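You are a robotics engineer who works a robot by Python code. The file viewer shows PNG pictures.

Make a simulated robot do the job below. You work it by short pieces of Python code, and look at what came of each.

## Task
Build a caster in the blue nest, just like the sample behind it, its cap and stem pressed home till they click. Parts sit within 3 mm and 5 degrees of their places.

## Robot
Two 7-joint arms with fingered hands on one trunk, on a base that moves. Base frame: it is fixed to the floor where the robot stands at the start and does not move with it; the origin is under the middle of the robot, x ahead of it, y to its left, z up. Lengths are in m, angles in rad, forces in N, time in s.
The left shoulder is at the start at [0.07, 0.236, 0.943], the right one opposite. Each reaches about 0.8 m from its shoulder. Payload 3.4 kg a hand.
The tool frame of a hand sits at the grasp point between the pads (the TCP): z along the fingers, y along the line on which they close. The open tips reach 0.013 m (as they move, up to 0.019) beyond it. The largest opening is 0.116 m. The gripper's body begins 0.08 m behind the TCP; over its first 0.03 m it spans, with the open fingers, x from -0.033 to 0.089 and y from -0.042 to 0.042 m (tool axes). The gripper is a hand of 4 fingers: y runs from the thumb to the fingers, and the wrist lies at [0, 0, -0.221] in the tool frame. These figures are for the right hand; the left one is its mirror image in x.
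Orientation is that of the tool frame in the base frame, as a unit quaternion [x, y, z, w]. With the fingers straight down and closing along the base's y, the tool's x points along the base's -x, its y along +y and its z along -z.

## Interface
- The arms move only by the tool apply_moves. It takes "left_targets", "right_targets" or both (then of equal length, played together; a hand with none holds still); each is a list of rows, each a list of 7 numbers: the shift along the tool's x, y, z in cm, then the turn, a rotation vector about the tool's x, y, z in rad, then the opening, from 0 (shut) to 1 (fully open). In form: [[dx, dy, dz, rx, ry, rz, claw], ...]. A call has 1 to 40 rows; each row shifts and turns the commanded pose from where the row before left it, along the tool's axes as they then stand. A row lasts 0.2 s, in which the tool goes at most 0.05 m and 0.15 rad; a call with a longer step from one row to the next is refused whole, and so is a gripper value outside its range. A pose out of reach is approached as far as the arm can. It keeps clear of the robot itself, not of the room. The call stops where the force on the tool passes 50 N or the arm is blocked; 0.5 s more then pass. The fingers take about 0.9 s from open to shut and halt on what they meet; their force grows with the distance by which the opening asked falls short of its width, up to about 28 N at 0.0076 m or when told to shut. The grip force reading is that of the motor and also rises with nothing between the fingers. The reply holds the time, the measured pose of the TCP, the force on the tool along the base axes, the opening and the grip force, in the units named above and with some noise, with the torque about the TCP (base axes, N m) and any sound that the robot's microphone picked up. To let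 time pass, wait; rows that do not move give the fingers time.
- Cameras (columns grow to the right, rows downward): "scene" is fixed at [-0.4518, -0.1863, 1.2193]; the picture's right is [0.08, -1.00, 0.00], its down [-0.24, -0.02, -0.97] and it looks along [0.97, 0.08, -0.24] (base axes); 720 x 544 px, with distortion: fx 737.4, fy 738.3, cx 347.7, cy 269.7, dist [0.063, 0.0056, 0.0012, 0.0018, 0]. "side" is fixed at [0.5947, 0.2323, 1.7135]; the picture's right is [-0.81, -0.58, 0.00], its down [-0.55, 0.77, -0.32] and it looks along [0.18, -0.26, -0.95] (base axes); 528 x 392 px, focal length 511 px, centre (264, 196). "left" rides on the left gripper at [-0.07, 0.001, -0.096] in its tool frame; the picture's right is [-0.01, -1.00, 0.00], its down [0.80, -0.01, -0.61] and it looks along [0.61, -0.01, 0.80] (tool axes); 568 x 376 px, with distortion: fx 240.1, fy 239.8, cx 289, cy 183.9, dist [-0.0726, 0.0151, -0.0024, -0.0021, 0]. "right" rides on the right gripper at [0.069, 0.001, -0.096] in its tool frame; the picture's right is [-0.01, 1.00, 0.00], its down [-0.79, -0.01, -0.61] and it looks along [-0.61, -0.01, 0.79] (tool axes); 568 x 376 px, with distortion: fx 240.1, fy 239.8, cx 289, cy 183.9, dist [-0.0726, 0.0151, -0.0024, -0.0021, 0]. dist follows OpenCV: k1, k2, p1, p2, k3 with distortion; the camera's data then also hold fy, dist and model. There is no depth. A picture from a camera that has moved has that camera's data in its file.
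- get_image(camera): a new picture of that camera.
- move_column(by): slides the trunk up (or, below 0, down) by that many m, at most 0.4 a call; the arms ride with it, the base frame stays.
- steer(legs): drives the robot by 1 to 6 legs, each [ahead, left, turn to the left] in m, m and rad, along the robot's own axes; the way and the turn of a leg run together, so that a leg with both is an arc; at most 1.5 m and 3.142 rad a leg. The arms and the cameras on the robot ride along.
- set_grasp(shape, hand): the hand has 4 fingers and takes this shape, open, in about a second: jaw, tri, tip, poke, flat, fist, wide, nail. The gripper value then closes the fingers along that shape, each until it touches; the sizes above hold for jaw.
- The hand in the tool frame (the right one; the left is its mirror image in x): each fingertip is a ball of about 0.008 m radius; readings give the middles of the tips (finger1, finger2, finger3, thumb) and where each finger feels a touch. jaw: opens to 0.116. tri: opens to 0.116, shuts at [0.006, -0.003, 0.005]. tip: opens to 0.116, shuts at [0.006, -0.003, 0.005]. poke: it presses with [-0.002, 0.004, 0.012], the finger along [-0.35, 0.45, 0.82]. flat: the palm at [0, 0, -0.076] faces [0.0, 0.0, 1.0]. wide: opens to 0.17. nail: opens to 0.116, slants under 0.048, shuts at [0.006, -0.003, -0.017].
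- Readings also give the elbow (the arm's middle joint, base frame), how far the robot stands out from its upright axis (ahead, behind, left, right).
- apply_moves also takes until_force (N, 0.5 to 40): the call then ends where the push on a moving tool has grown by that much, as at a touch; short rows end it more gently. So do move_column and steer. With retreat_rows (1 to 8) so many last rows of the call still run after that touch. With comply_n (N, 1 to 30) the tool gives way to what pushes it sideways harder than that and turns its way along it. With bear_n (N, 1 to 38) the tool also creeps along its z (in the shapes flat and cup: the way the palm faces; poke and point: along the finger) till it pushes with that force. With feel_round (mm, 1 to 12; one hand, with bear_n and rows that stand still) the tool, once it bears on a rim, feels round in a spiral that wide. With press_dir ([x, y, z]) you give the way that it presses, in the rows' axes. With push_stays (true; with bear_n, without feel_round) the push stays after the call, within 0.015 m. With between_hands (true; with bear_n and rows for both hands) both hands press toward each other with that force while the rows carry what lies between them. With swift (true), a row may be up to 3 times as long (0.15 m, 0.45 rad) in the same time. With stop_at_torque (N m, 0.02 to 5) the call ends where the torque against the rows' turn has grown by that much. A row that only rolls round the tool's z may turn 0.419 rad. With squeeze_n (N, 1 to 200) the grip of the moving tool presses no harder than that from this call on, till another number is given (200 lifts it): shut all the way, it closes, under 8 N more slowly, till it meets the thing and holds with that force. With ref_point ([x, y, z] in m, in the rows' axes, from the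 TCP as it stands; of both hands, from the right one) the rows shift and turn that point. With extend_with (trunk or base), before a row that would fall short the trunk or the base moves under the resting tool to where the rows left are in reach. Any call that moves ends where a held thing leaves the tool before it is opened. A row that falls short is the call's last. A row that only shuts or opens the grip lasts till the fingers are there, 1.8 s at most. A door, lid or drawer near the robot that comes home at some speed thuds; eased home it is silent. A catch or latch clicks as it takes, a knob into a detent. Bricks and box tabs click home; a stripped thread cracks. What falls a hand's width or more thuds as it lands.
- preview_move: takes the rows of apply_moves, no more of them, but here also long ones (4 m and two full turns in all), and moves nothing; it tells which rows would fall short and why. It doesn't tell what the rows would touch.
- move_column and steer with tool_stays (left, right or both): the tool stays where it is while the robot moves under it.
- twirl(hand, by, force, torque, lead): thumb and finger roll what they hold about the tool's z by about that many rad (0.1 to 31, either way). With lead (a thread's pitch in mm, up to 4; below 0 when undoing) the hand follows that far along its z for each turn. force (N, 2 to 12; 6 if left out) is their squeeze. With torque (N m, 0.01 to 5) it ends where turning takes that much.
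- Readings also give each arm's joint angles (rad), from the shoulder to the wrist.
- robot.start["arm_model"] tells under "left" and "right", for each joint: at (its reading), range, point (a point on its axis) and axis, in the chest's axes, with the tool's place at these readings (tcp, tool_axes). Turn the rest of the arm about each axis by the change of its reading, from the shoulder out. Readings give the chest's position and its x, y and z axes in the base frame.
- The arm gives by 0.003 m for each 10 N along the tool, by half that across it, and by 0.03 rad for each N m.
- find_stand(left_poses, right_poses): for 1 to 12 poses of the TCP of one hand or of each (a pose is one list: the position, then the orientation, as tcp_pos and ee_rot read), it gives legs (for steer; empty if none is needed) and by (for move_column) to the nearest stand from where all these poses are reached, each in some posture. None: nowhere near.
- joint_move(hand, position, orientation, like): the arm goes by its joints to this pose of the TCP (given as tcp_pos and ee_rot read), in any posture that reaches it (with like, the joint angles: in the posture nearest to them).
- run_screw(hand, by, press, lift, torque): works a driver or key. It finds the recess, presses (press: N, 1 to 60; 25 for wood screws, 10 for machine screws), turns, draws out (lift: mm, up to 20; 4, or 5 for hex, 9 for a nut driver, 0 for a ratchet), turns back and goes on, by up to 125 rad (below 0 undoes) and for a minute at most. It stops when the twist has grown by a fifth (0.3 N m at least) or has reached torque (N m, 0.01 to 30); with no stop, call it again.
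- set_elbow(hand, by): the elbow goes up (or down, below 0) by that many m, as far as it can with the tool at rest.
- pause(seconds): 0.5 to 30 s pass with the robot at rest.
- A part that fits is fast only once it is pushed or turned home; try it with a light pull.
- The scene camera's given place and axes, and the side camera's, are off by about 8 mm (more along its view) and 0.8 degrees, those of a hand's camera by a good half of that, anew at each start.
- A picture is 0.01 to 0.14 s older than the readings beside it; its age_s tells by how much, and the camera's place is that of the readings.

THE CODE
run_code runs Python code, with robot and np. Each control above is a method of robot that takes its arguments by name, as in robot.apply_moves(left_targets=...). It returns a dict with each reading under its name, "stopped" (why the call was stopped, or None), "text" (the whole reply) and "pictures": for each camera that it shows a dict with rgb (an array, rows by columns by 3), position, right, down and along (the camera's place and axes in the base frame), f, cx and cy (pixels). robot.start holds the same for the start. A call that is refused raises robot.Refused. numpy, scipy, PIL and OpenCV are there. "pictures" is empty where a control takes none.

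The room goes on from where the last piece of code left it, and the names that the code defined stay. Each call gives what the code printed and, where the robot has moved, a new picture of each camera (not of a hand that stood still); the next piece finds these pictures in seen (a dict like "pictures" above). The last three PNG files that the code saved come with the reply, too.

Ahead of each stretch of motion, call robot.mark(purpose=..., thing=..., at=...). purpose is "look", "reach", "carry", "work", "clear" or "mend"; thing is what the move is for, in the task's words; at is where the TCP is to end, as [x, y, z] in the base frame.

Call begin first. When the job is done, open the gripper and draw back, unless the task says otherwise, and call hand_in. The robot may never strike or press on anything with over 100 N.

Request:
begin()

```text
The code runs in /workdir/runs/start0.
t: 0.0
left_tcp_pos: [0.4726, 0.1379, 1.0713]
left_ee_rot: [0.0, 1.0, 0.001, 0.001]
left_ft_force: [0.4, -0.7, 0.0]
left_moment: [0.04, -0.03, 0.0]
left_grip_width: 0.1159
left_grip_force: 0.0
left_shape: jaw
left_fingertips: [[-0.0192, 0.0663, 0.0047], [0.0188, 0.0663, 0.0056], [0.0187, -0.0661, 0.0051], [-0.0188, -0.0659, 0.0049]]
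left_joint angles: [2.463, 0.286, -1.927, 0.944, -0.829, 2.009, -0.901]
left_elbow: [0.247, 0.2862, 1.1462]
right_tcp_pos: [0.3638, -0.1891, 1.016]
right_ee_rot: [-0.001, 1.0, 0.002, -0.001]
right_ft_force: [-0.9, 0.8, -0.8]
right_moment: [0.03, 0.0, 0.01]
right_grip_width: 0.1159
right_grip_force: 0.0
right_shape: jaw
right_fingertips: [[0.0186, 0.0663, 0.0047], [-0.0189, 0.0654, 0.0047], [-0.0191, -0.0661, 0.0054], [0.0191, -0.0664, 0.005]]
right_joint angles: [2.361, 0.81, -1.573, 1.733, -0.892, 2.011, 2.651]
right_elbow: [0.2158, -0.4175, 1.0931]
trunk travel left (down, up): [-0.45, 0.49]
robot x, y, heading: [0.001, 0.0018, -0.005]
stands out: [0.568, 0.263, 0.362, 0.479]
chest position: [0.0019, -0.0011, 0.9423]
chest axes: [[1.0, 0.0, -0.0025], [0.0, 1.0, 0.0004], [0.0025, -0.0004, 1.0]]
at 0 s; pictures: scene, right, left, side
```

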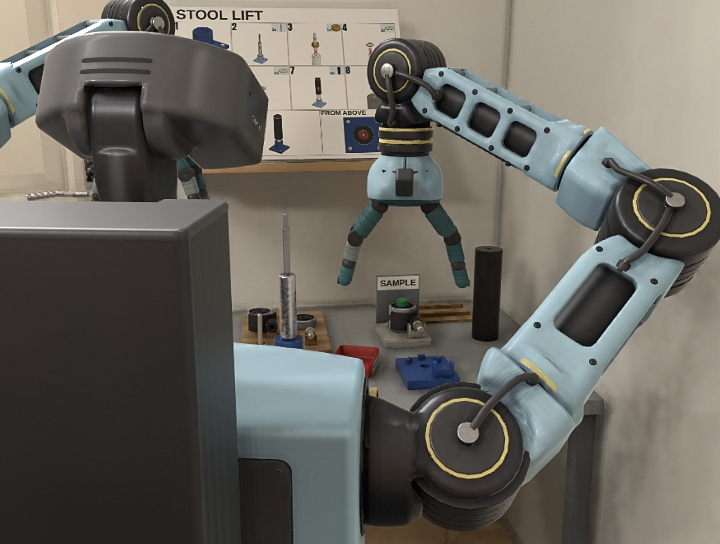

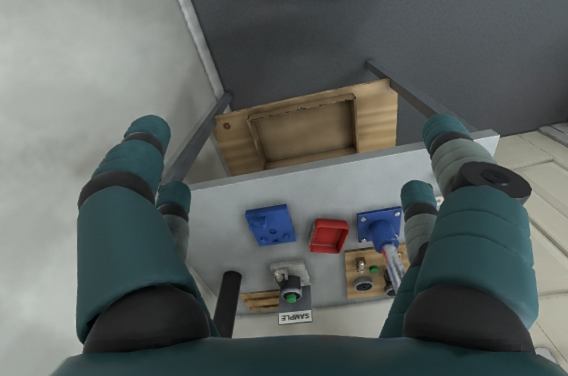

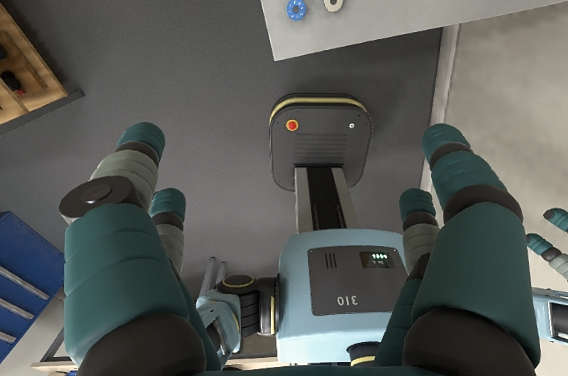

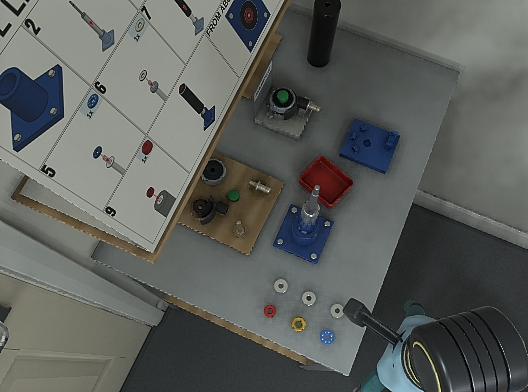

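```python
from PIL import Image
import cv2, os
print(robot.start.keys())
P=robot.start['pictures']
for k,v in P.items():
    print(k,{a:(b if a!='rgb' else b.shape) for a,b in v.items()})
def crop(p,box,s,name):
    im=Image.fromarray(p['rgb'] if isinstance(p,dict) else p).crop(box)
    im=im.resize((im.width*s,im.height*s),Image.BICUBIC); im.save(name)
crop(P['scene'],(220,230,520,410),4,'a.png')
crop(P['side'],(170,60,420,280),5,'b.png')
crop(P['right'],(220,190,420,340),6,'c.png')
print(robot.start['arm_model'])
```

```text
dict_keys(['stopped', 'text', 't', 'left_tcp_pos', 'left_ee_rot', 'left_ft_force', 'left_moment', 'left_grip_width', 'left_grip_force', 'left_shape', 'left_fingertips', 'left_joint angles', 'left_elbow', 'right_tcp_pos', 'right_ee_rot', 'right_ft_force', 'right_moment', 'right_grip_width', 'right_grip_force', 'right_shape', 'right_fingertips', 'right_joint angles', 'right_elbow', 'trunk travel left (down, up)', 'robot x, y, heading', 'stands out', 'chest position', 'chest axes', 'pictures', 'arm_model'])
scene {'position': array([-0.4518, -0.1863,  1.2193]), 'right': array([ 0.0805, -0.9968,  0.    ]), 'down': array([-0.2422, -0.0196, -0.97  ]), 'along': array([ 0.9669,  0.0781, -0.243 ]), 'f': 737.4, 'cx': 347.7, 'cy': 269.7, 'fy': 738.3, 'dist': array([0.063 , 0.0056, 0.0012, 0.0018, 0.    ]), 'model': 'radial', 'age_s': 0.108, 'rgb': (544, 720, 3)}
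right {'position': array([ 0.2953, -0.1904,  1.1113]), 'right': array([0.0072, 1.    , 0.0037]), 'down': array([ 0.7953, -0.0079,  0.6061]), 'along': array([ 0.6061, -0.0014, -0.7953]), 'f': 240.1, 'cx': 289.0, 'cy': 183.9, 'fy': 239.8, 'dist': array([-0.0726,  0.0151, -0.0024, -0.0021,  0.    ]), 'model': 'radial', 'age_s': 0.109, 'rgb': (376, 568, 3)}
left {'position': array([0.5411, 0.1377, 1.1666]), 'right': array([ 0.0099, -1.    , -0.0012]), 'down': array([-0.7945, -0.0086,  0.6071]), 'along': array([-0.6071, -0.005 , -0.7945]), 'f': 240.1, 'cx': 289.0, 'cy': 183.9, 'fy': 239.8, 'dist': array([-0.0726,  0.0151, -0.0024, -0.0021,  0.    ]), 'model': 'radial', 'age_s': 0.125, 'rgb': (376, 568, 3)}
side {'position': array([0.5947, 0.2323, 1.7135]), 'right': array([-0.8124, -0.5831,  0.    ]), 'down': array([-0.553 ,  0.7705, -0.3169]), 'along': array([ 0.1848, -0.2575, -0.9485]), 'f': 511.3, 'cx': 264.0, 'cy': 196.0, 'age_s': 0.137, 'rgb': (392, 528, 3)}
{'left': {'at': [2.46231, 0.28554, -1.92737, 0.94422, -0.82886, 2.0094, -0.89989], 'range': [[-1.15192, 2.96706], [-0.40143, 2.56563], [-2.56563, 2.56563], [0.03491, 2.51327], [-2.86234, 2.86234], [-2.00713, 2.00713], [-3.00197, 3.00197]], 'point': [[0.0676, 0.1696, 0.0002], [0.0676, 0.2365, 0.0002], [0.1169, 0.2597, 0.0615], [0.2445, 0.2879, 0.2044], [0.3197, 0.2549, 0.2636], [0.4656, 0.1387, 0.352], [0.4659, 0.1387, 0.297]], 'axis': [[0.0, -1.0, 0.0004], [-0.7796, 0.0003, 0.6263], [-0.6009, -0.2821, -0.7479], [0.669, 0.3347, -0.6637], [-0.7067, 0.5629, -0.4286], [0.6217, 0.7832, 0.0034], [-0.0054, 0.0, 1.0]], 'slides': [False, False, False, False, False, False, False], 'tcp': [0.4668, 0.1387, 0.1306], 'tool_axes': [[-1.0, 0.0, -0.0054], [0.0, 1.0, 0.0], [0.0054, 0.0, -1.0]]}, 'right': {'at': [2.36213, 0.80948, -1.57219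, 1.73329, -0.89169, 2.01044, 2.65185], 'range': [[-1.15192, 2.96706], [-0.40143, 2.56563], [-2.56563, 2.56563], [0.03491, 2.51327], [-2.86234, 2.86234], [-2.00713, 2.00713], [-3.00197, 3.00197]], 'point': [[0.0676, -0.1688, 0.0003], [0.0676, -0.2357, 0.0004], [0.1073, -0.2951, 0.0407], [0.2145, -0.4138, 0.1497], [0.2717, -0.3536, 0.2077], [0.3591, -0.1889, 0.2961], [0.3593, -0.1888, 0.2411]], 'axis': [[0.0, -1.0, 0.0004], [0.713, -0.0003, -0.7012], [0.4837, -0.7238, 0.4922], [-0.7123, 0.0013, 0.7019], [0.4237, 0.7981, 0.4284], [-0.8828, 0.4697, -0.0019], [0.0031, 0.0018, -1.0]], 'slides': [False, False, False, False, False, False, False], 'tcp': [0.3598, -0.1885, 0.0747], 'tool_axes': [[-1.0, -0.0008, -0.0031], [-0.0008, 1.0, 0.0018], [0.0031, 0.0018, -1.0]]}}
at 0 s; pictures: a.png, b.png, c.png
```

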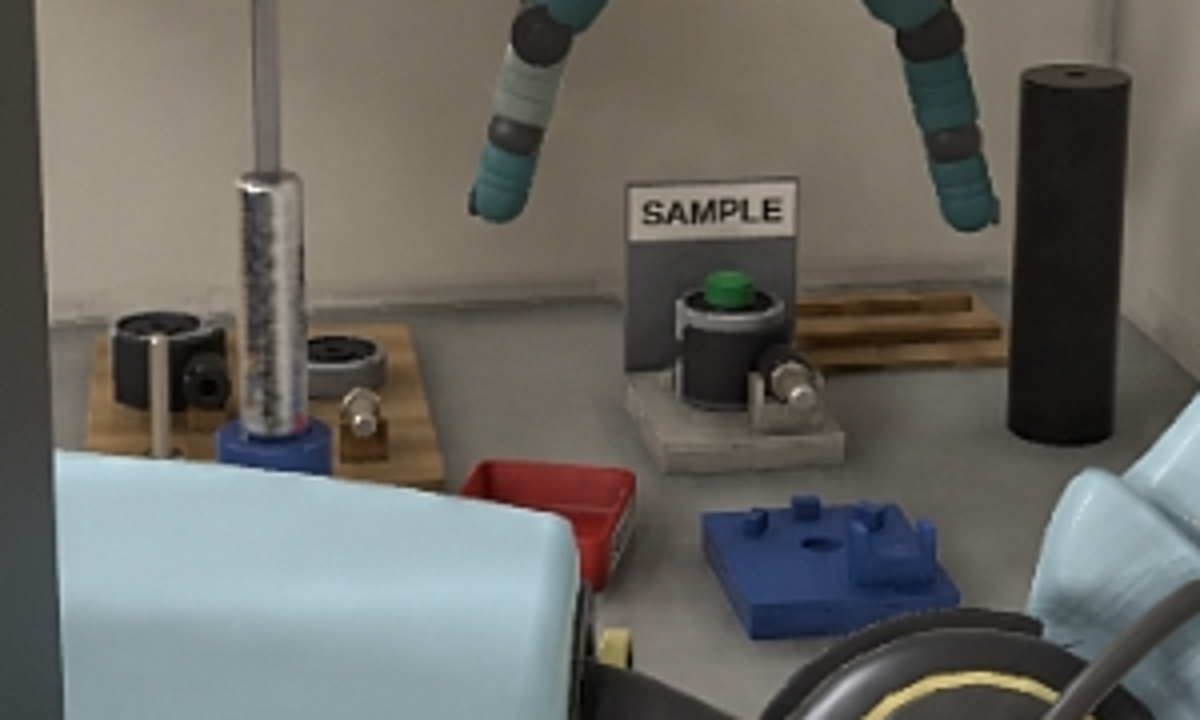

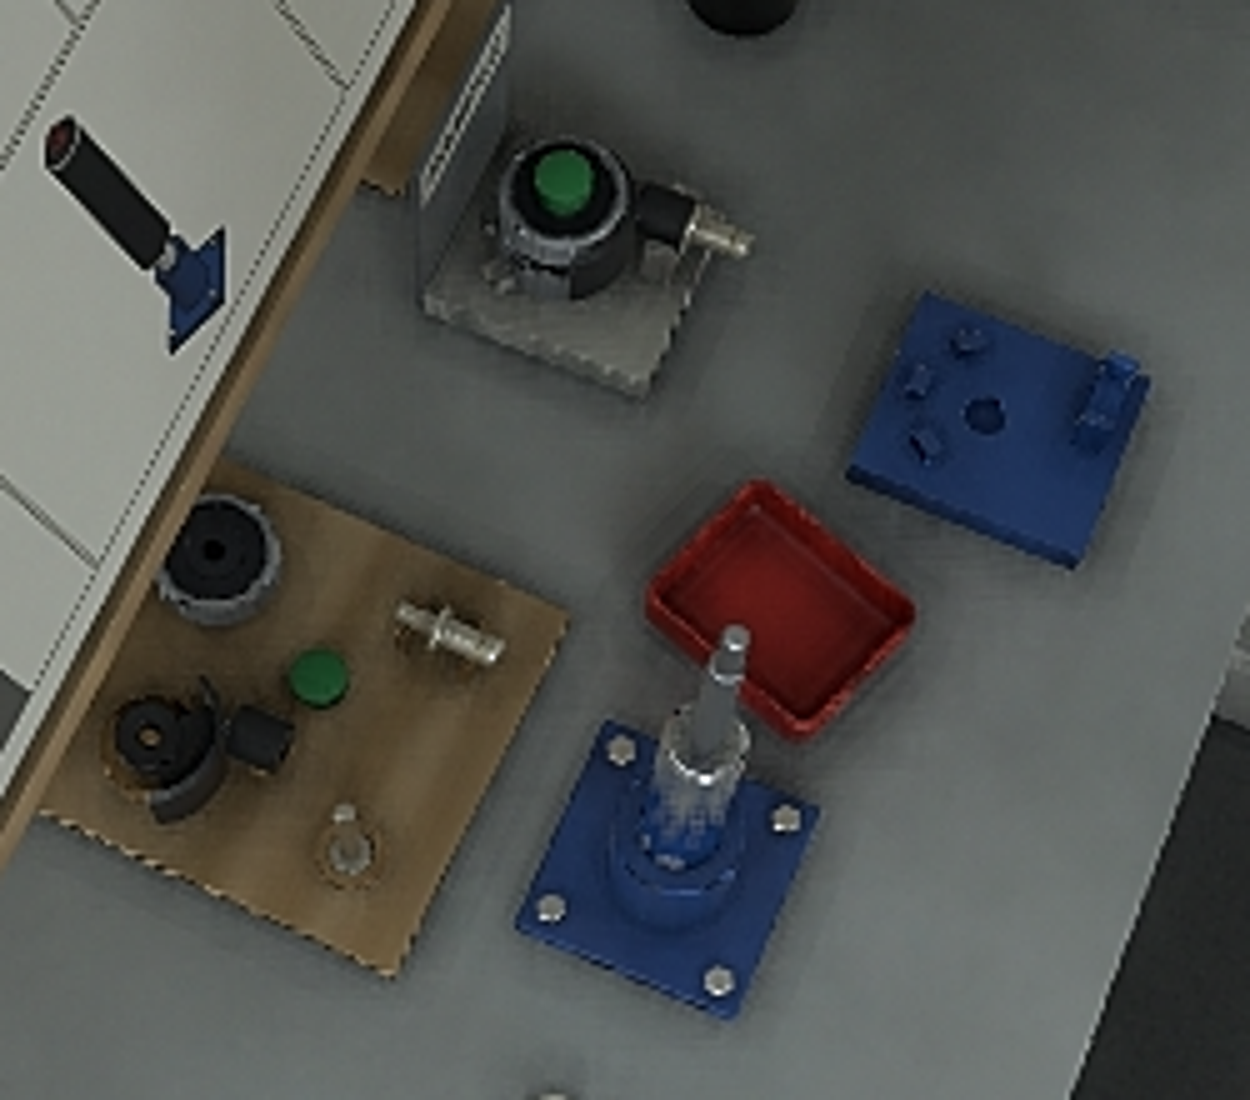

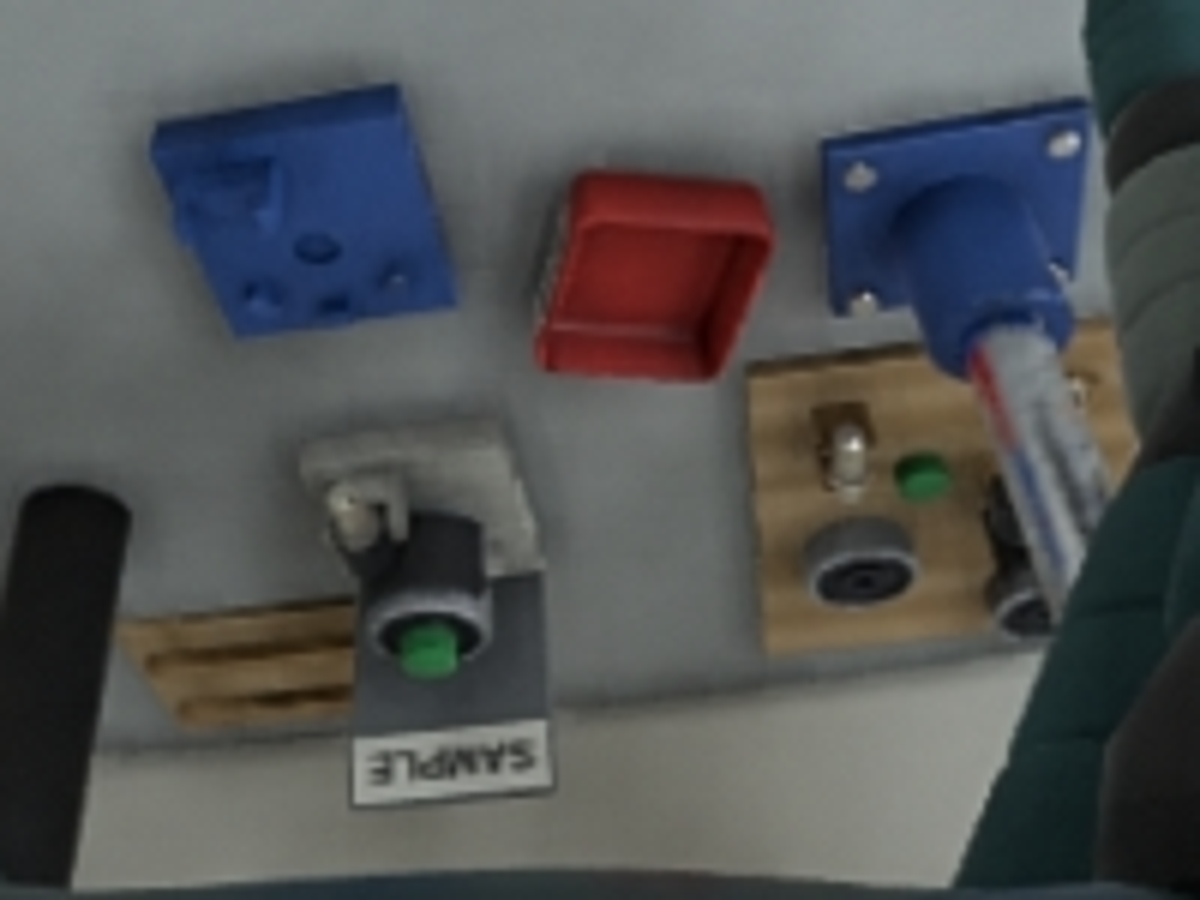

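```python
def grab(cam,n=8):
    acc=[];p=None
    for i in range(n):
        r=robot.get_image(camera=cam)
        p=r['pictures'][cam]; acc.append(p['rgb'].astype(np.float32))
    q=dict(p); q['rgb']=np.clip(np.mean(acc,0),0,255).astype(np.uint8); q['f32']=np.mean(acc,0)
    return q
S0={c:grab(c,10) for c in ['scene','side','right','left']}
def crop(p,box,s,name,gam=1.0):
    a=p['f32'] if 'f32' in p else p['rgb'].astype(np.float32)
    a=a[box[1]:box[3],box[0]:box[2]]
    a=cv2.resize(a,None,fx=s,fy=s,interpolation=cv2.INTER_CUBIC)
    a=255*np.clip(a/255,0,1)**gam
    Image.fromarray(a.astype(np.uint8)).save(name)
crop(S0['scene'],(230,260,350,370),10,'a.png',0.7)
crop(S0['scene'],(360,270,480,400),10,'b.png',0.7)
crop(S0['side'],(175,145,295,265),10,'c.png',0.7)
print(robot.get_image(camera='side')['text'])
```

```text
taken
at 0 s; pictures: a.png, b.png, c.png
```

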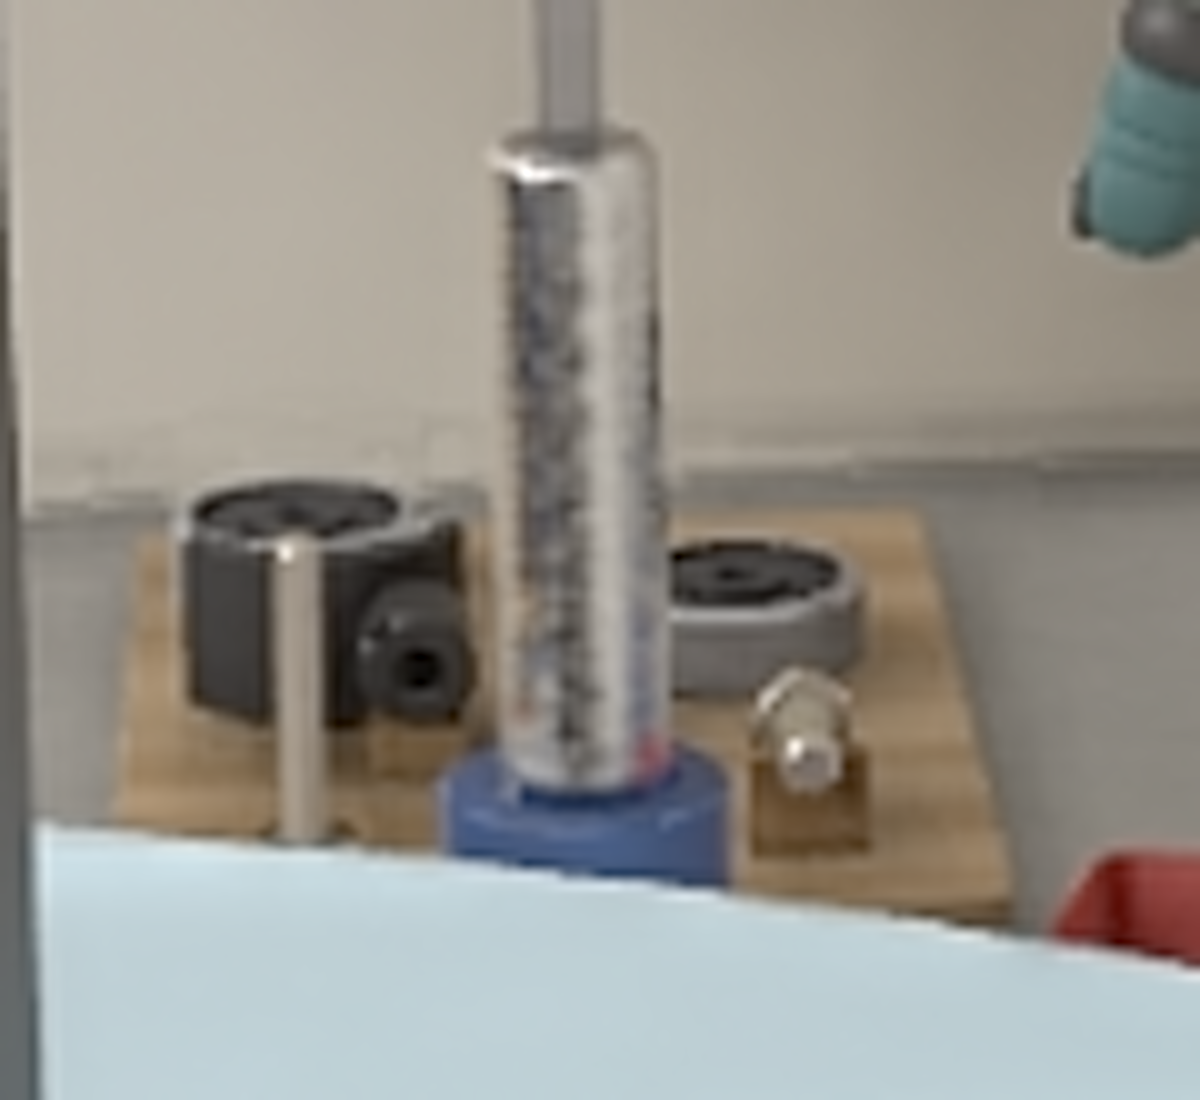

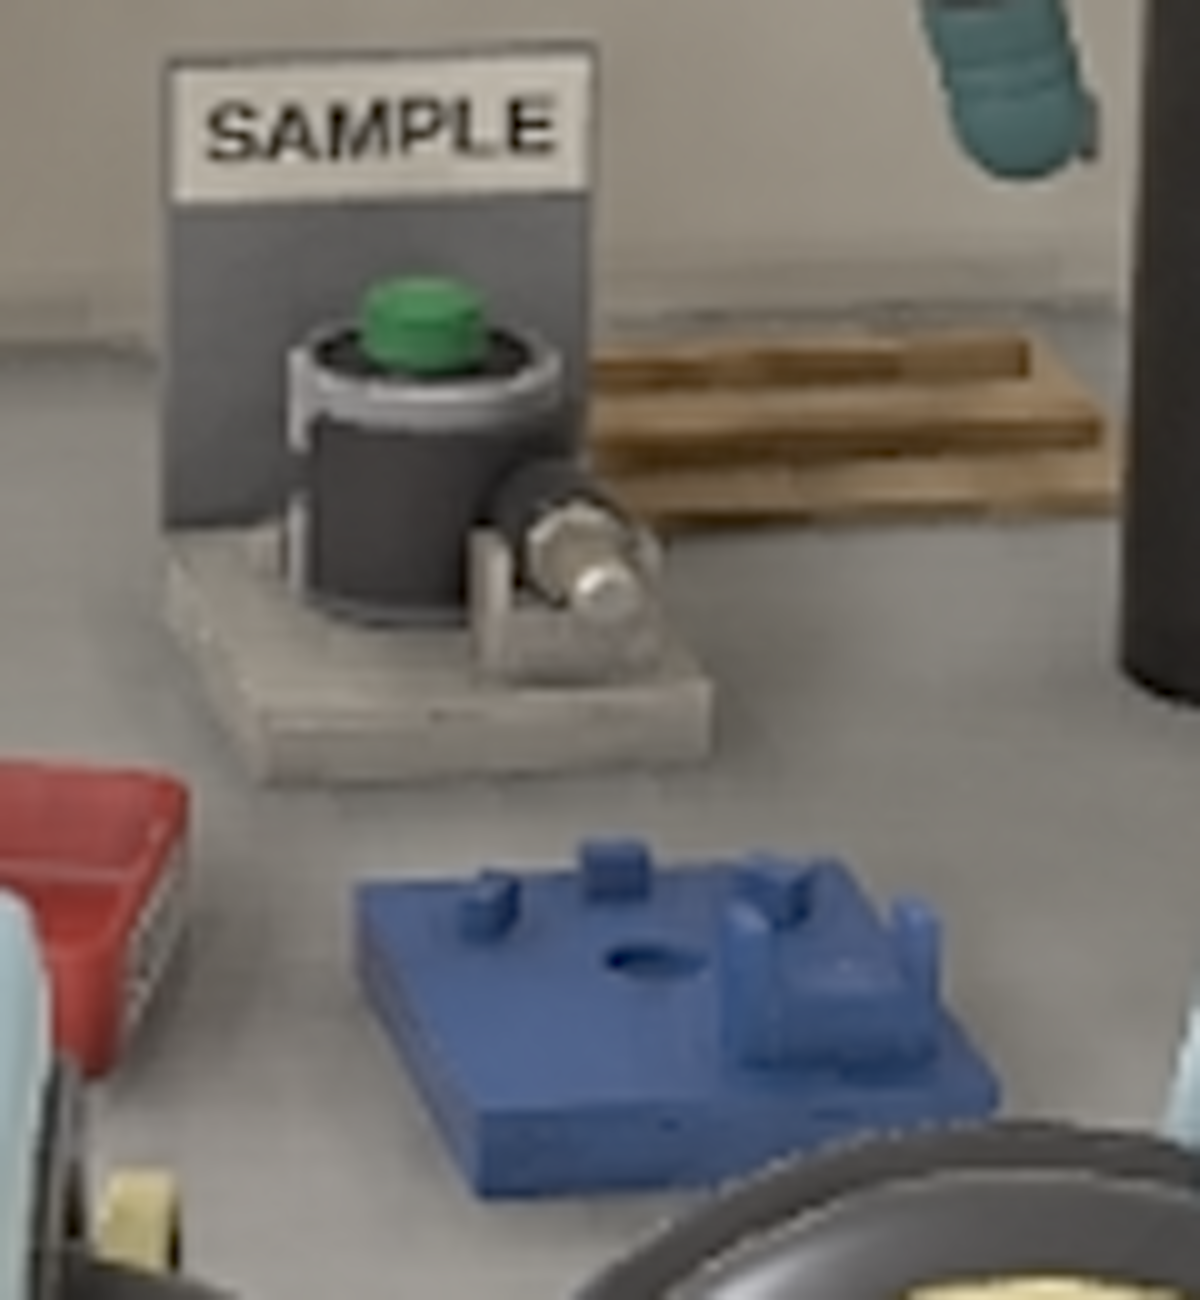

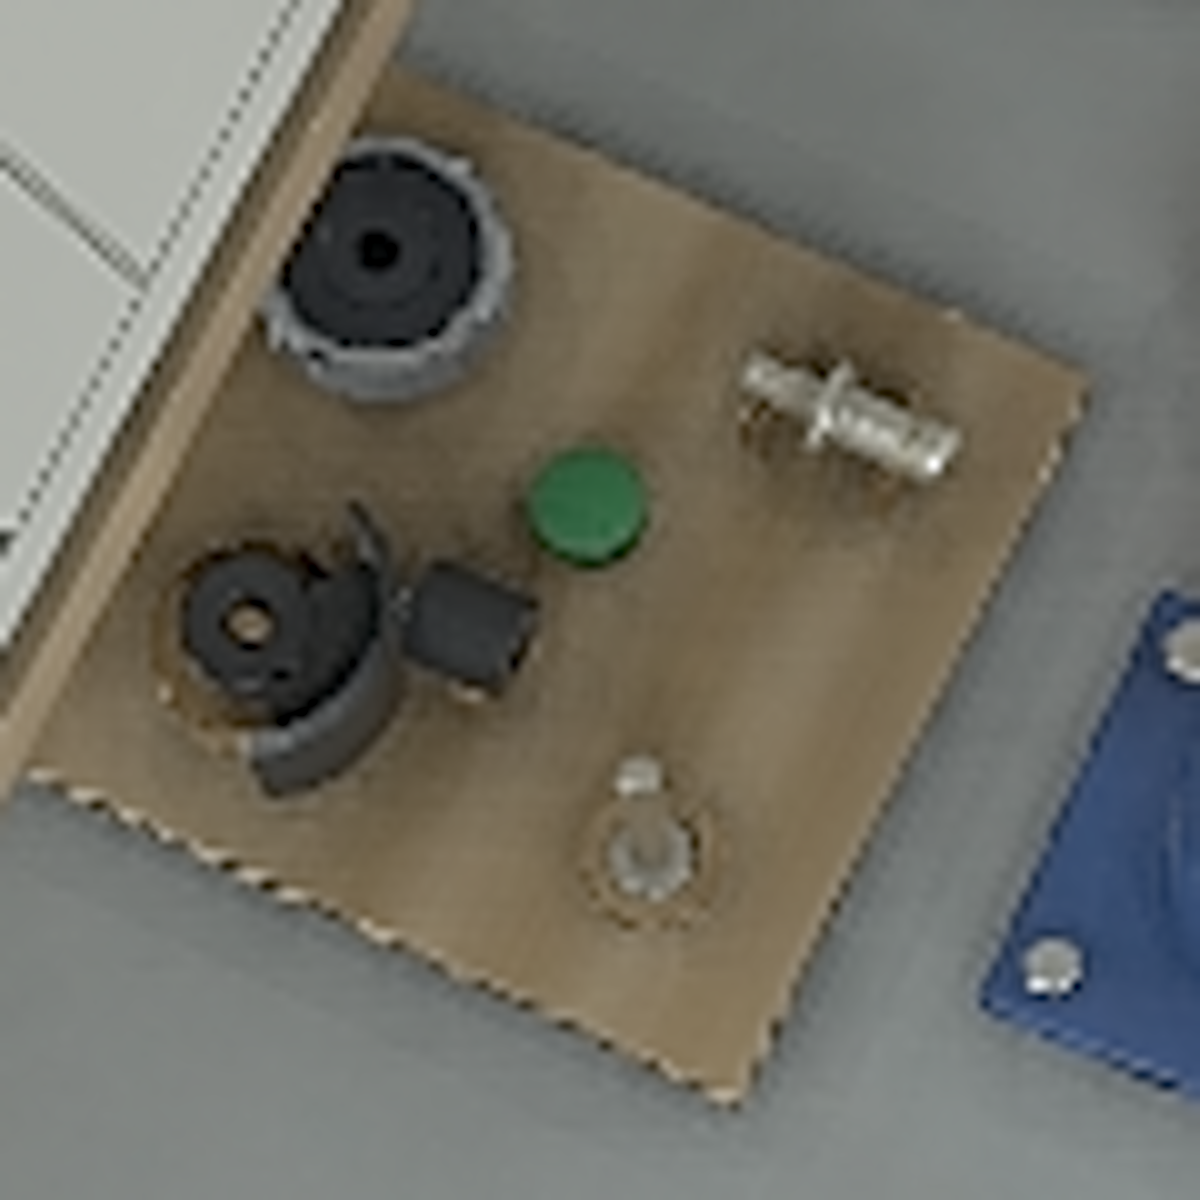

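```python
crop(S0['side'],(240,65,410,185),7,'a.png',0.7)
crop(S0['right'],(335,230,415,310),14,'b.png',0.7)
crop(S0['right'],(230,195,330,335),9,'c.png',0.7)
def K_(p):
    return np.array([[p['f'],0,p['cx']],[0,p.get('fy',p['f']),p['cy']],[0,0,1.]]), np.array(p.get('dist',np.zeros(5)),float)
def Rc(p): return np.array([p['right'],p['down'],p['along']],float)
def ray(p,uv):
    K,D=K_(p)
    n=cv2.undistortPointsIter(np.array([[uv]],float),K,D,None,None,(3,100,1e-9))[0,0]
    d=Rc(p).T@np.array([n[0],n[1],1.]); return np.array(p['position'],float),d/np.linalg.norm(d)
def proj(p,X):
    K,D=K_(p); X=np.atleast_2d(np.array(X,float))
    Y=(X-p['position'])@Rc(p).T
    return cv2.projectPoints(Y,np.zeros(3),np.zeros(3),K,D)[0][:,0]
def onz(p,uv,z):
    o,d=ray(p,uv); return o+d*(z-o[2])/d[2]
def tri(obs):
    A=np.zeros((3,3));b=np.zeros(3)
    for p,uv in obs:
        o,d=ray(p,uv); M=np.eye(3)-np.outer(d,d); A+=M;b+=M@o
    X=np.linalg.solve(A,b)
    return X,[np.round(proj(p,X)[0]-uv,1) for p,uv in obs]
np.set_printoptions(precision=4,suppress=True)
def U(box,s,x,y): return (box[0]+(x+.5)/s-.5,box[1]+(y+.5)/s-.5)
sc,sd,rt=S0['scene'],S0['side'],S0['right']
print('nest hole',tri([(sc,U((360,270),10,657,962)),(sd,U((170,60),5,985,415)),(rt,U((220,190),6,317,247))]))
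print('sample cap',tri([(sc,U((360,270),10,422,298)),(sd,U((170,60),5,564,175)),(rt,U((220,190),6,430,660))]))
print('wheel',tri([(sc,U((230,260),10,735,573)),(sd,U((175,145),10,377,252)),(rt,U((220,190),6,862,580))]))
print('stem end',tri([(sc,U((230,260),10,810,765)),(sd,U((175,145),10,945,455))]))
print('axle top',tri([(sc,U((230,260),10,295,545)),(sd,U((175,145),10,638,775))]))
print('lift top',tri([(sc,(285.5,213)),(sd,U((170,60),5,735,637))]))
```

```text
nest hole (array([ 0.6735, -0.2258,  0.7796]), [array([3.1, 0. ]), array([-0.6,  2.9]), array([0.1, 1.6])])
sample cap (array([ 0.8545, -0.187 ,  0.837 ]), [array([3.6, 0. ]), array([-1.1,  3.5]), array([0.3, 1.7])])
wheel (array([0.8853, 0.0019, 0.7883]), [array([2.9, 0.2]), array([-0.8,  3. ]), array([0.2, 1.1])])
stem end (array([ 0.7716, -0.0273,  0.7924]), [array([ 3.1, -1.1]), array([-1. ,  2.8])])
axle top (array([0.7739, 0.0642, 0.8294]), [array([ 2.9, -0.9]), array([-1. ,  2.8])])
lift top (array([ 0.6741, -0.0031,  1.0275]), [array([ 3.2, -1.2]), array([-1.4,  3.5])])
at 0 s; pictures: a.png, b.png, c.png
```

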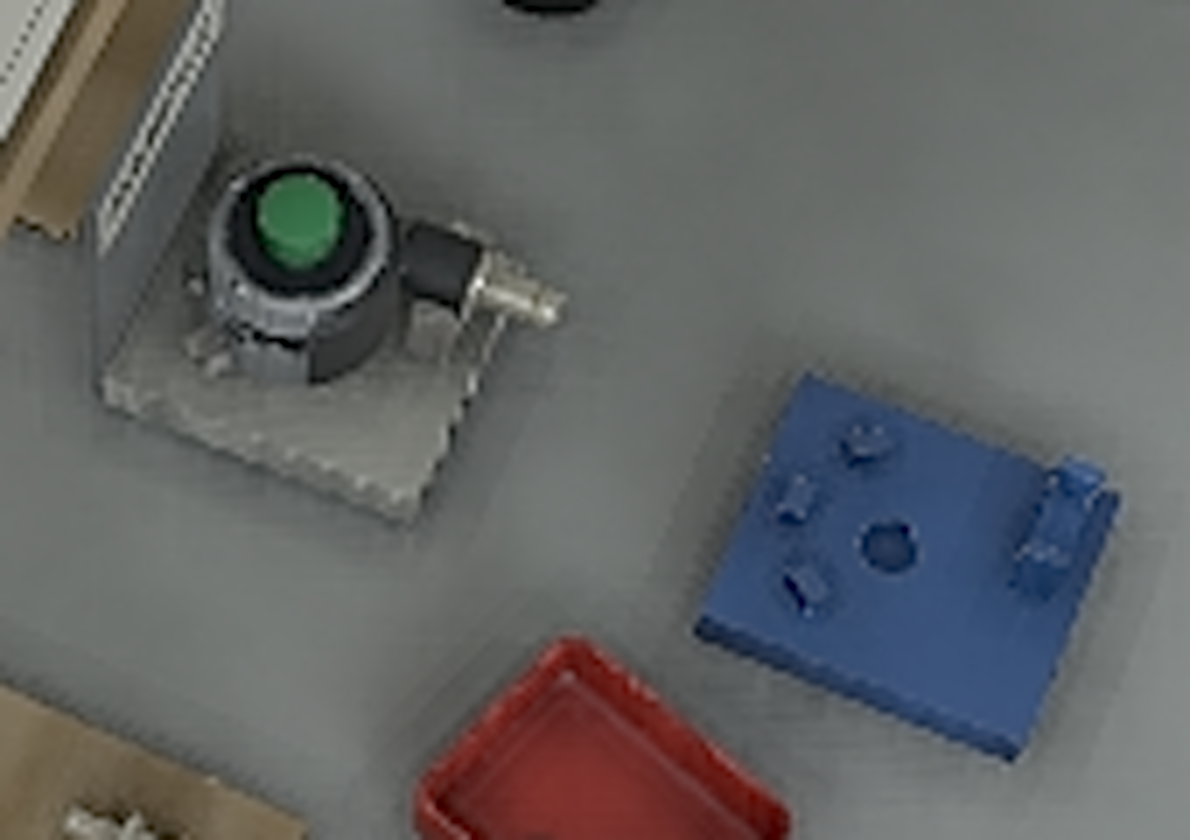

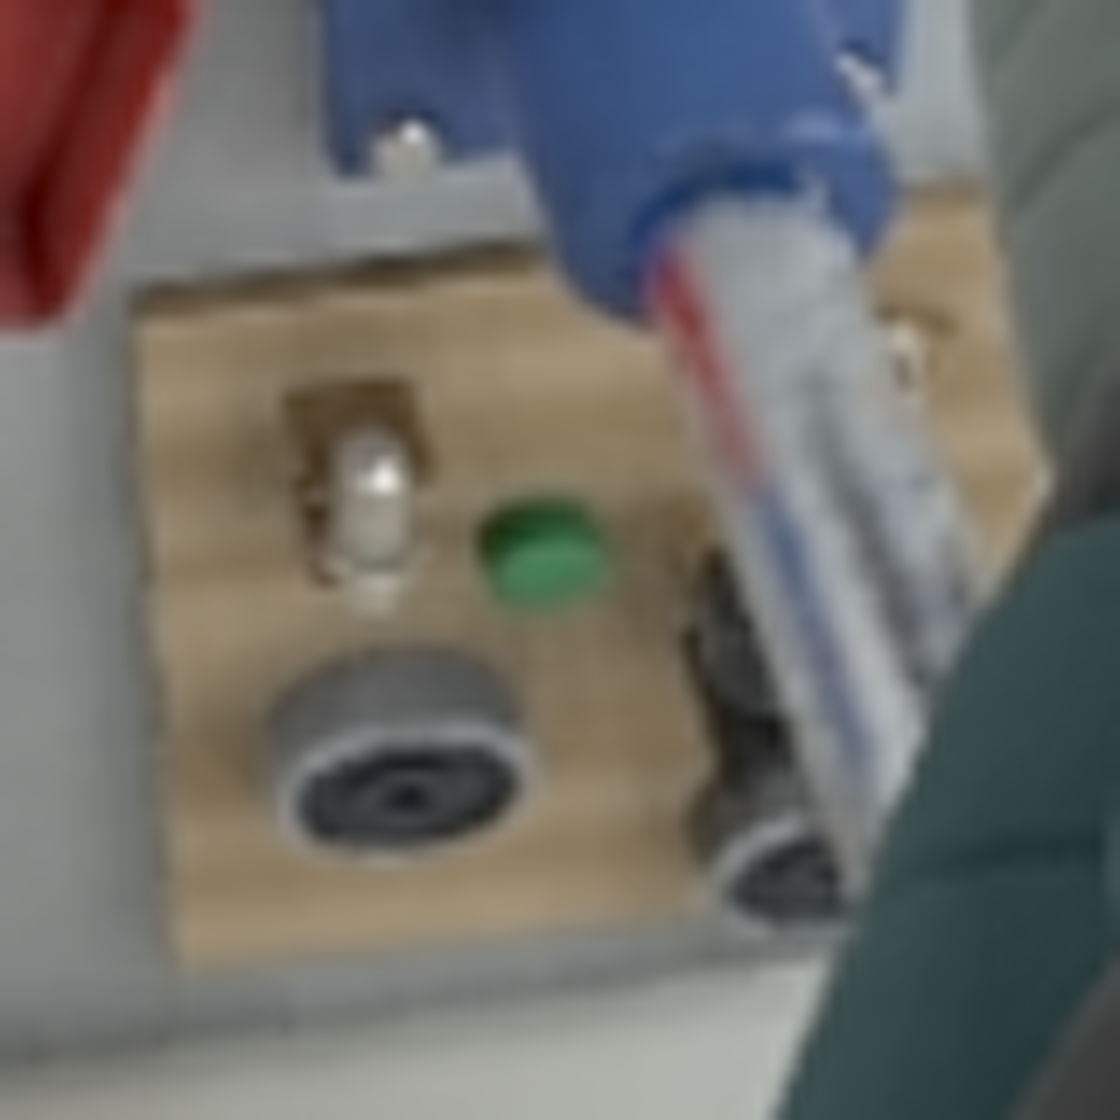

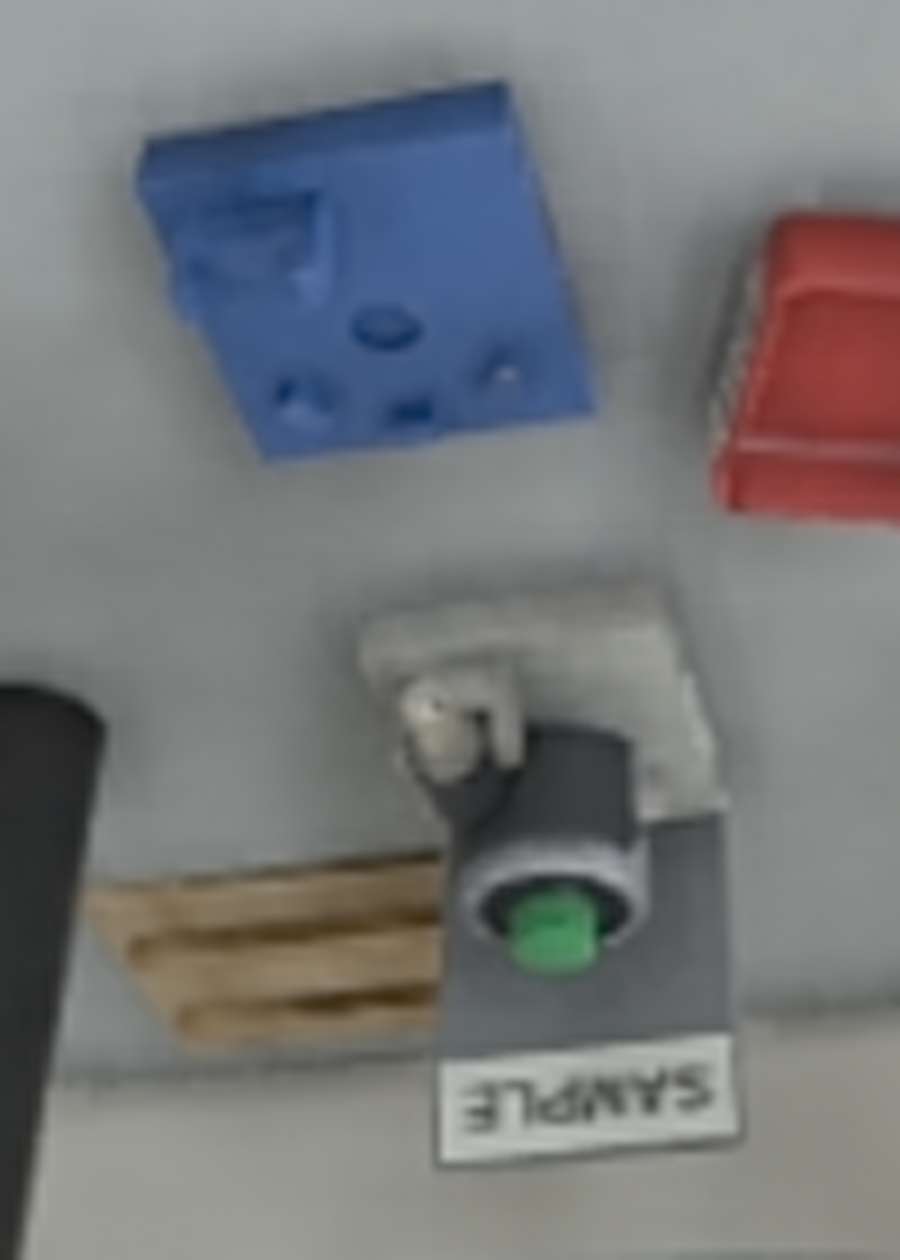

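```python
crop(sc,(150,0,450,200),4,'a.png',0.8)
crop(sd,(0,0,528,392),2,'b.png',0.7)
crop(rt,(150,40,520,350),3,'c.png',0.8)
zt=0.765
for n,uv in dict(fr=(462,70),fl=(349,375),bl=(92,255)).items(): print(n,onz(sd,uv,zt))
print('right cam table corner',onz(rt,(499,133),zt),onz(rt,(190,188),zt))
print('left cam',onz(S0['left'],(275,61),zt),onz(S0['left'],(560,2),zt))
print('scene', onz(sc,(603,402),zt), onz(sc,(500,307),zt))
print('tube',tri([(sc,(488,249)),(rt,(218,345))]), onz(sd,(319,58),zt), onz(sc,(486,337),zt))
```

```text
fr [ 0.6018 -0.5013  0.765 ]
fl [0.4659 0.1565 0.765 ]
bl [0.9743 0.2588 0.765 ]
right cam table corner [0.4581 0.1569 0.765 ] [ 0.5672 -0.3745  0.765 ]
left cam [0.4708 0.1587 0.765 ] [ 0.5601 -0.2463  0.765 ]
scene [ 0.5905 -0.4781  0.765 ] [ 1.0605 -0.3855  0.765 ]
tube (array([ 0.8071, -0.3277,  0.946 ]), [array([ 0.6, -0.8]), array([ 0.6, -0.8])]) [ 0.8658 -0.3482  0.765 ] [ 0.8655 -0.3371  0.765 ]
at 0 s; pictures: a.png, b.png, c.png
```

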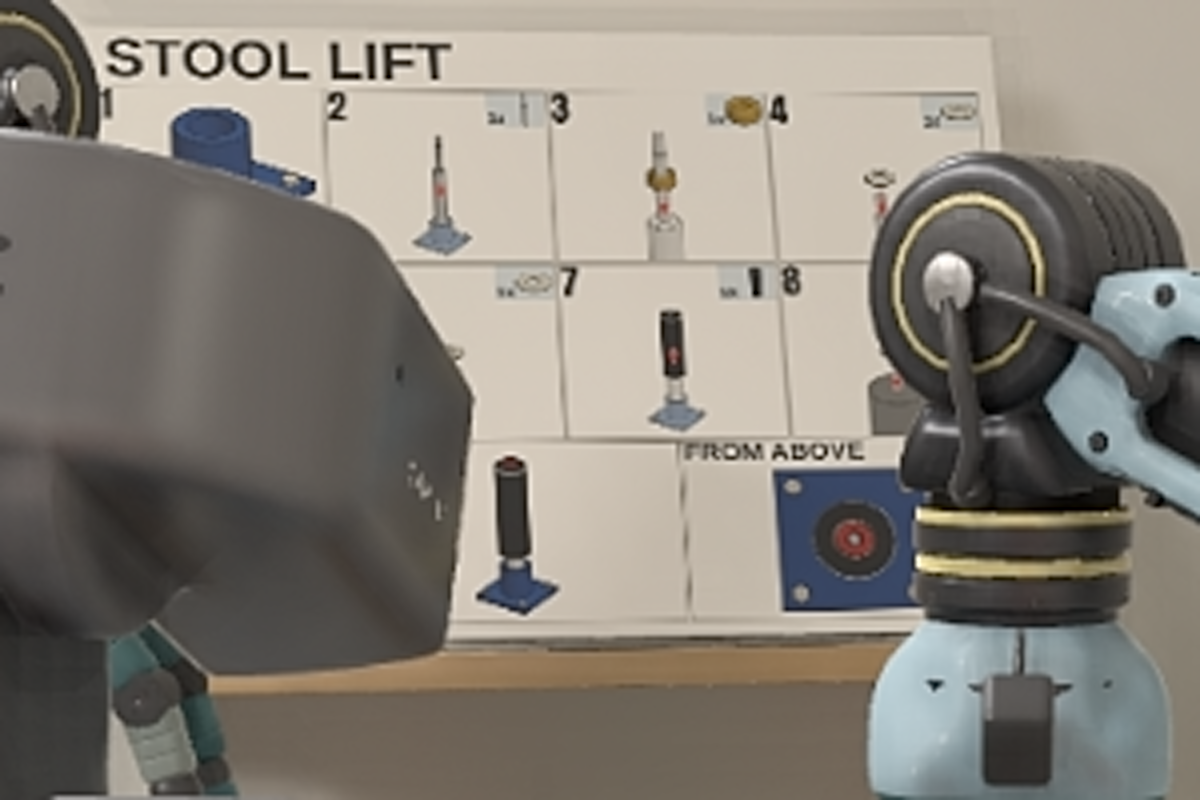

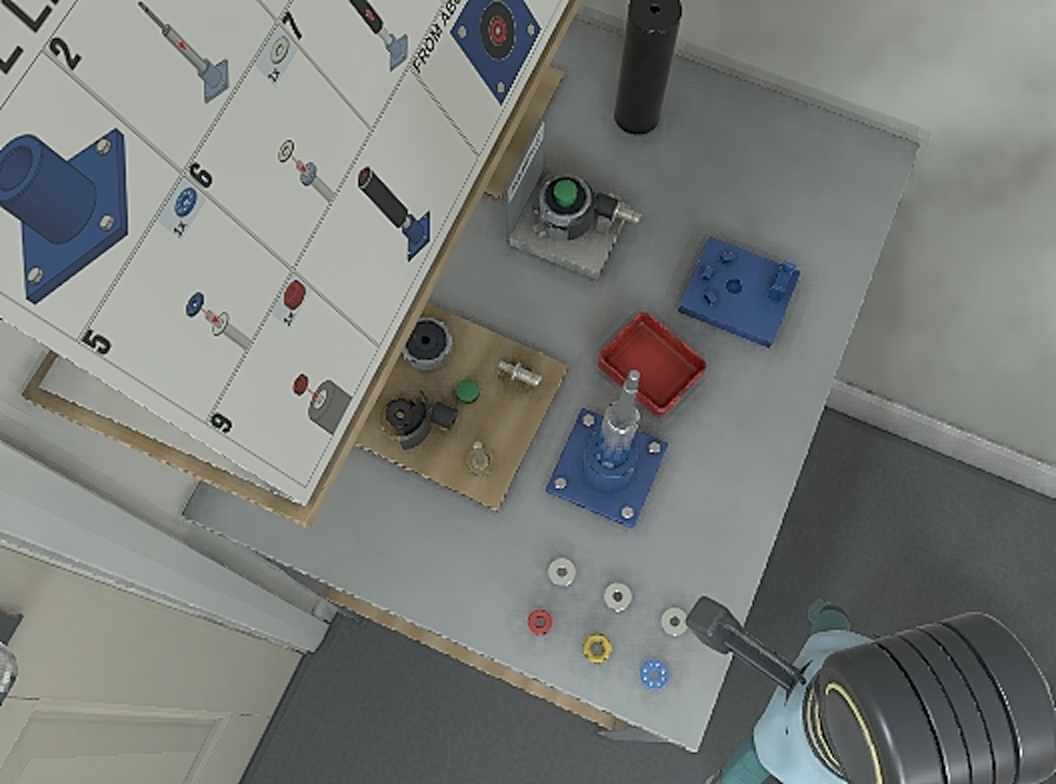

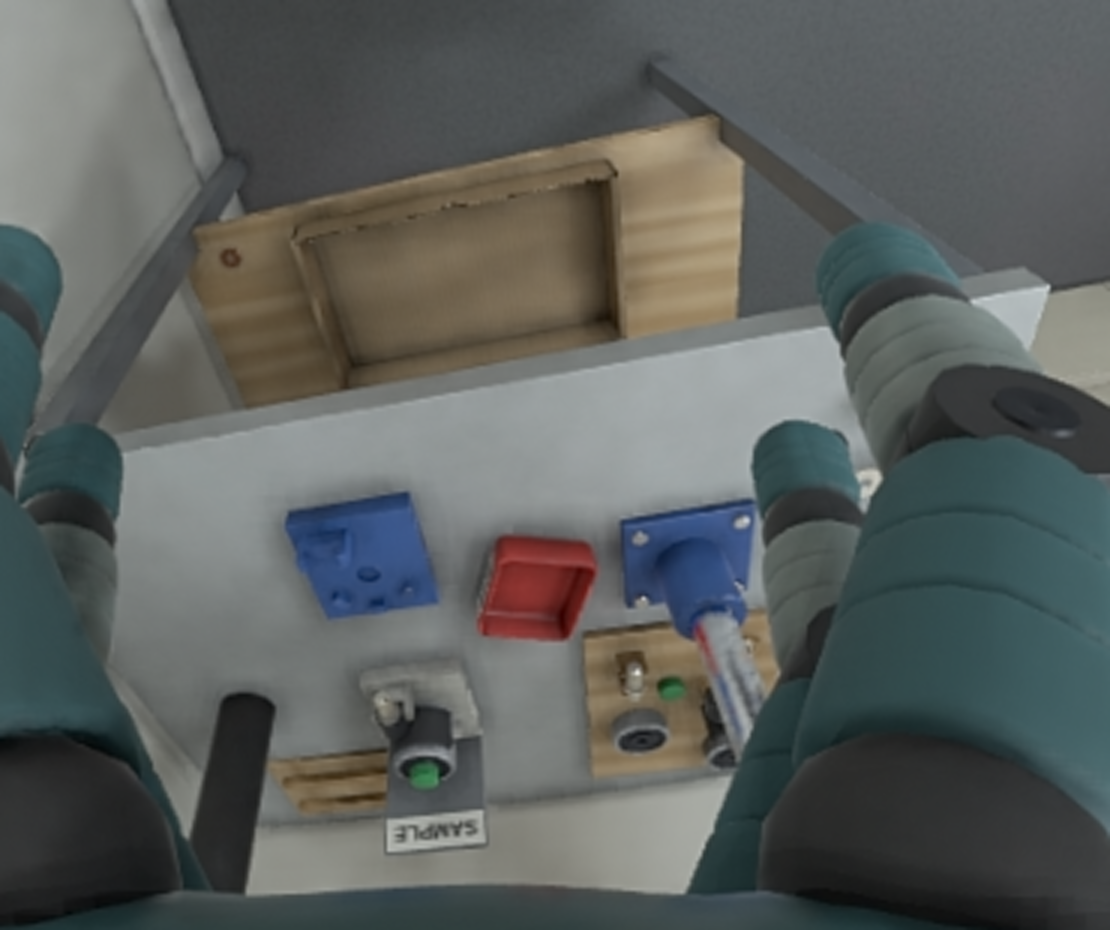

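```python
B=(150,0)
print('red dot',tri([(sc,U(B,4,853,539)),(sd,U((0,0),2,498,31))]))
print('final top',tri([(sc,U(B,4,511,463)),(sd,U((0,0),2,365,178))]))
print('final bottom',tri([(sc,U(B,4,525,612)),(sd,U((0,0),2,412,260))]))
print('grid bottom',tri([(sc,U(B,4,692,617)),(sd,U((0,0),2,477,153))]))
print('step2 top',tri([(sc,U(B,4,438,136)),(sd,U((0,0),2,140,3))]))
th=np.arctan2(0.136,0.658); print(np.degrees(th))
ex=np.array([np.cos(th),np.sin(th),0]); ey=np.array([-np.sin(th),np.cos(th),0])
def T(X): X=np.array(X); return np.array([X@ex,X@ey,X[2]])
for z in [1.04,1.06,1.08,1.10,1.12]:
    print(z,T(onz(sd,U((0,0),2,312,524),z)),T(onz(sd,U((0,0),2,582,2),z)),T(onz(sd,U((0,0),2,24,395),z)),'scene top',T(onz(sc,U(B,4,700,650),z)),'bot',T(onz(sc,U(B,4,700,685),z)))
for n,X in dict(nest=(0.6735,-0.2258,0.78),w1=(0.8853,0.0019,0.788),lift=(0.6741,-0.003,1.03),axle=(.774,.064,.83),stem=(.7716,-.027,.79),fl=(.466,.157,.765),bl=(.974,.259,.765),fr=(.6,-.5,.765),sample=(.8545,-.187,.837)).items(): print(n,T(X))
print('w2',T(onz(rt,U((335,230),14,820,880),0.79)),T(onz(sc,U((230,260),10,295,510),0.79)))
print('body',T(onz(sd,U((175,145),10,250,622),0.79)),'cap',T(onz(sd,U((175,145),10,588,503),0.78)))
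```

```text
red dot (array([ 0.8707, -0.1122,  1.1377]), [array([ 3.3, -2.2]), array([-2.1,  5.1])])
final top (array([0.8582, 0.0377, 1.1692]), [array([ 3.2, -1.5]), array([-1.8,  4.9])])
final bottom (array([0.8296, 0.0353, 1.104 ]), [array([-0.8,  0.3]), array([ 0.4, -1.1])])
grid bottom (array([ 0.8394, -0.0442,  1.1054]), [array([ 3.5, -1.9]), array([-2. ,  4.9])])
step2 top (array([0.9336, 0.0797, 1.3103]), [array([ 3.6, -2. ]), array([-2.5,  7.6])])
11.677851278416117
1.04 [0.8151 0.0444 1.04  ] [ 0.8152 -0.4152  1.04  ] [1.0399 0.0455 1.04  ] scene top [ 1.2845 -0.254   1.04  ] bot [ 1.1014 -0.2369  1.04  ]
1.06 [0.8096 0.0463 1.06  ] [ 0.8097 -0.3997  1.06  ] [1.0278 0.0473 1.06  ] scene top [ 1.0877 -0.2358  1.06  ] bot [ 0.9249 -0.2206  1.06  ]
1.08 [0.804  0.0482 1.08  ] [ 0.8042 -0.3842  1.08  ] [1.0156 0.0492 1.08  ] scene top [ 0.8909 -0.2176  1.08  ] bot [ 0.7485 -0.2044  1.08  ]
1.1 [0.7985 0.05   1.1   ] [ 0.7987 -0.3687  1.1   ] [1.0034 0.051  1.1   ] scene top [ 0.694  -0.1994  1.1   ] bot [ 0.5721 -0.1881  1.1   ]
1.12 [0.793  0.0519 1.12  ] [ 0.7932 -0.3532  1.12  ] [0.9912 0.0528 1.12  ] scene top [ 0.4972 -0.1813  1.12  ] bot [ 0.3957 -0.1718  1.12  ]
nest [ 0.6139 -0.3574  0.78  ]
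w1 [ 0.8674 -0.1773  0.788 ]
lift [ 0.6595 -0.1394  1.03  ]
axle [ 0.7709 -0.094   0.83  ]
stem [ 0.7502 -0.1826  0.79  ]
fl [0.4881 0.0594 0.765 ]
bl [1.0063 0.0565 0.765 ]
fr [ 0.4864 -0.6111  0.765 ]
sample [ 0.799  -0.3561  0.837 ]
w2 [ 0.9134 -0.0976  0.79  ] [ 0.9153 -0.0886  0.79  ]
body [ 0.8575 -0.1057  0.79  ] cap [ 0.8111 -0.156   0.78  ]
at 0 s; pictures: none, as the robot has not moved
```

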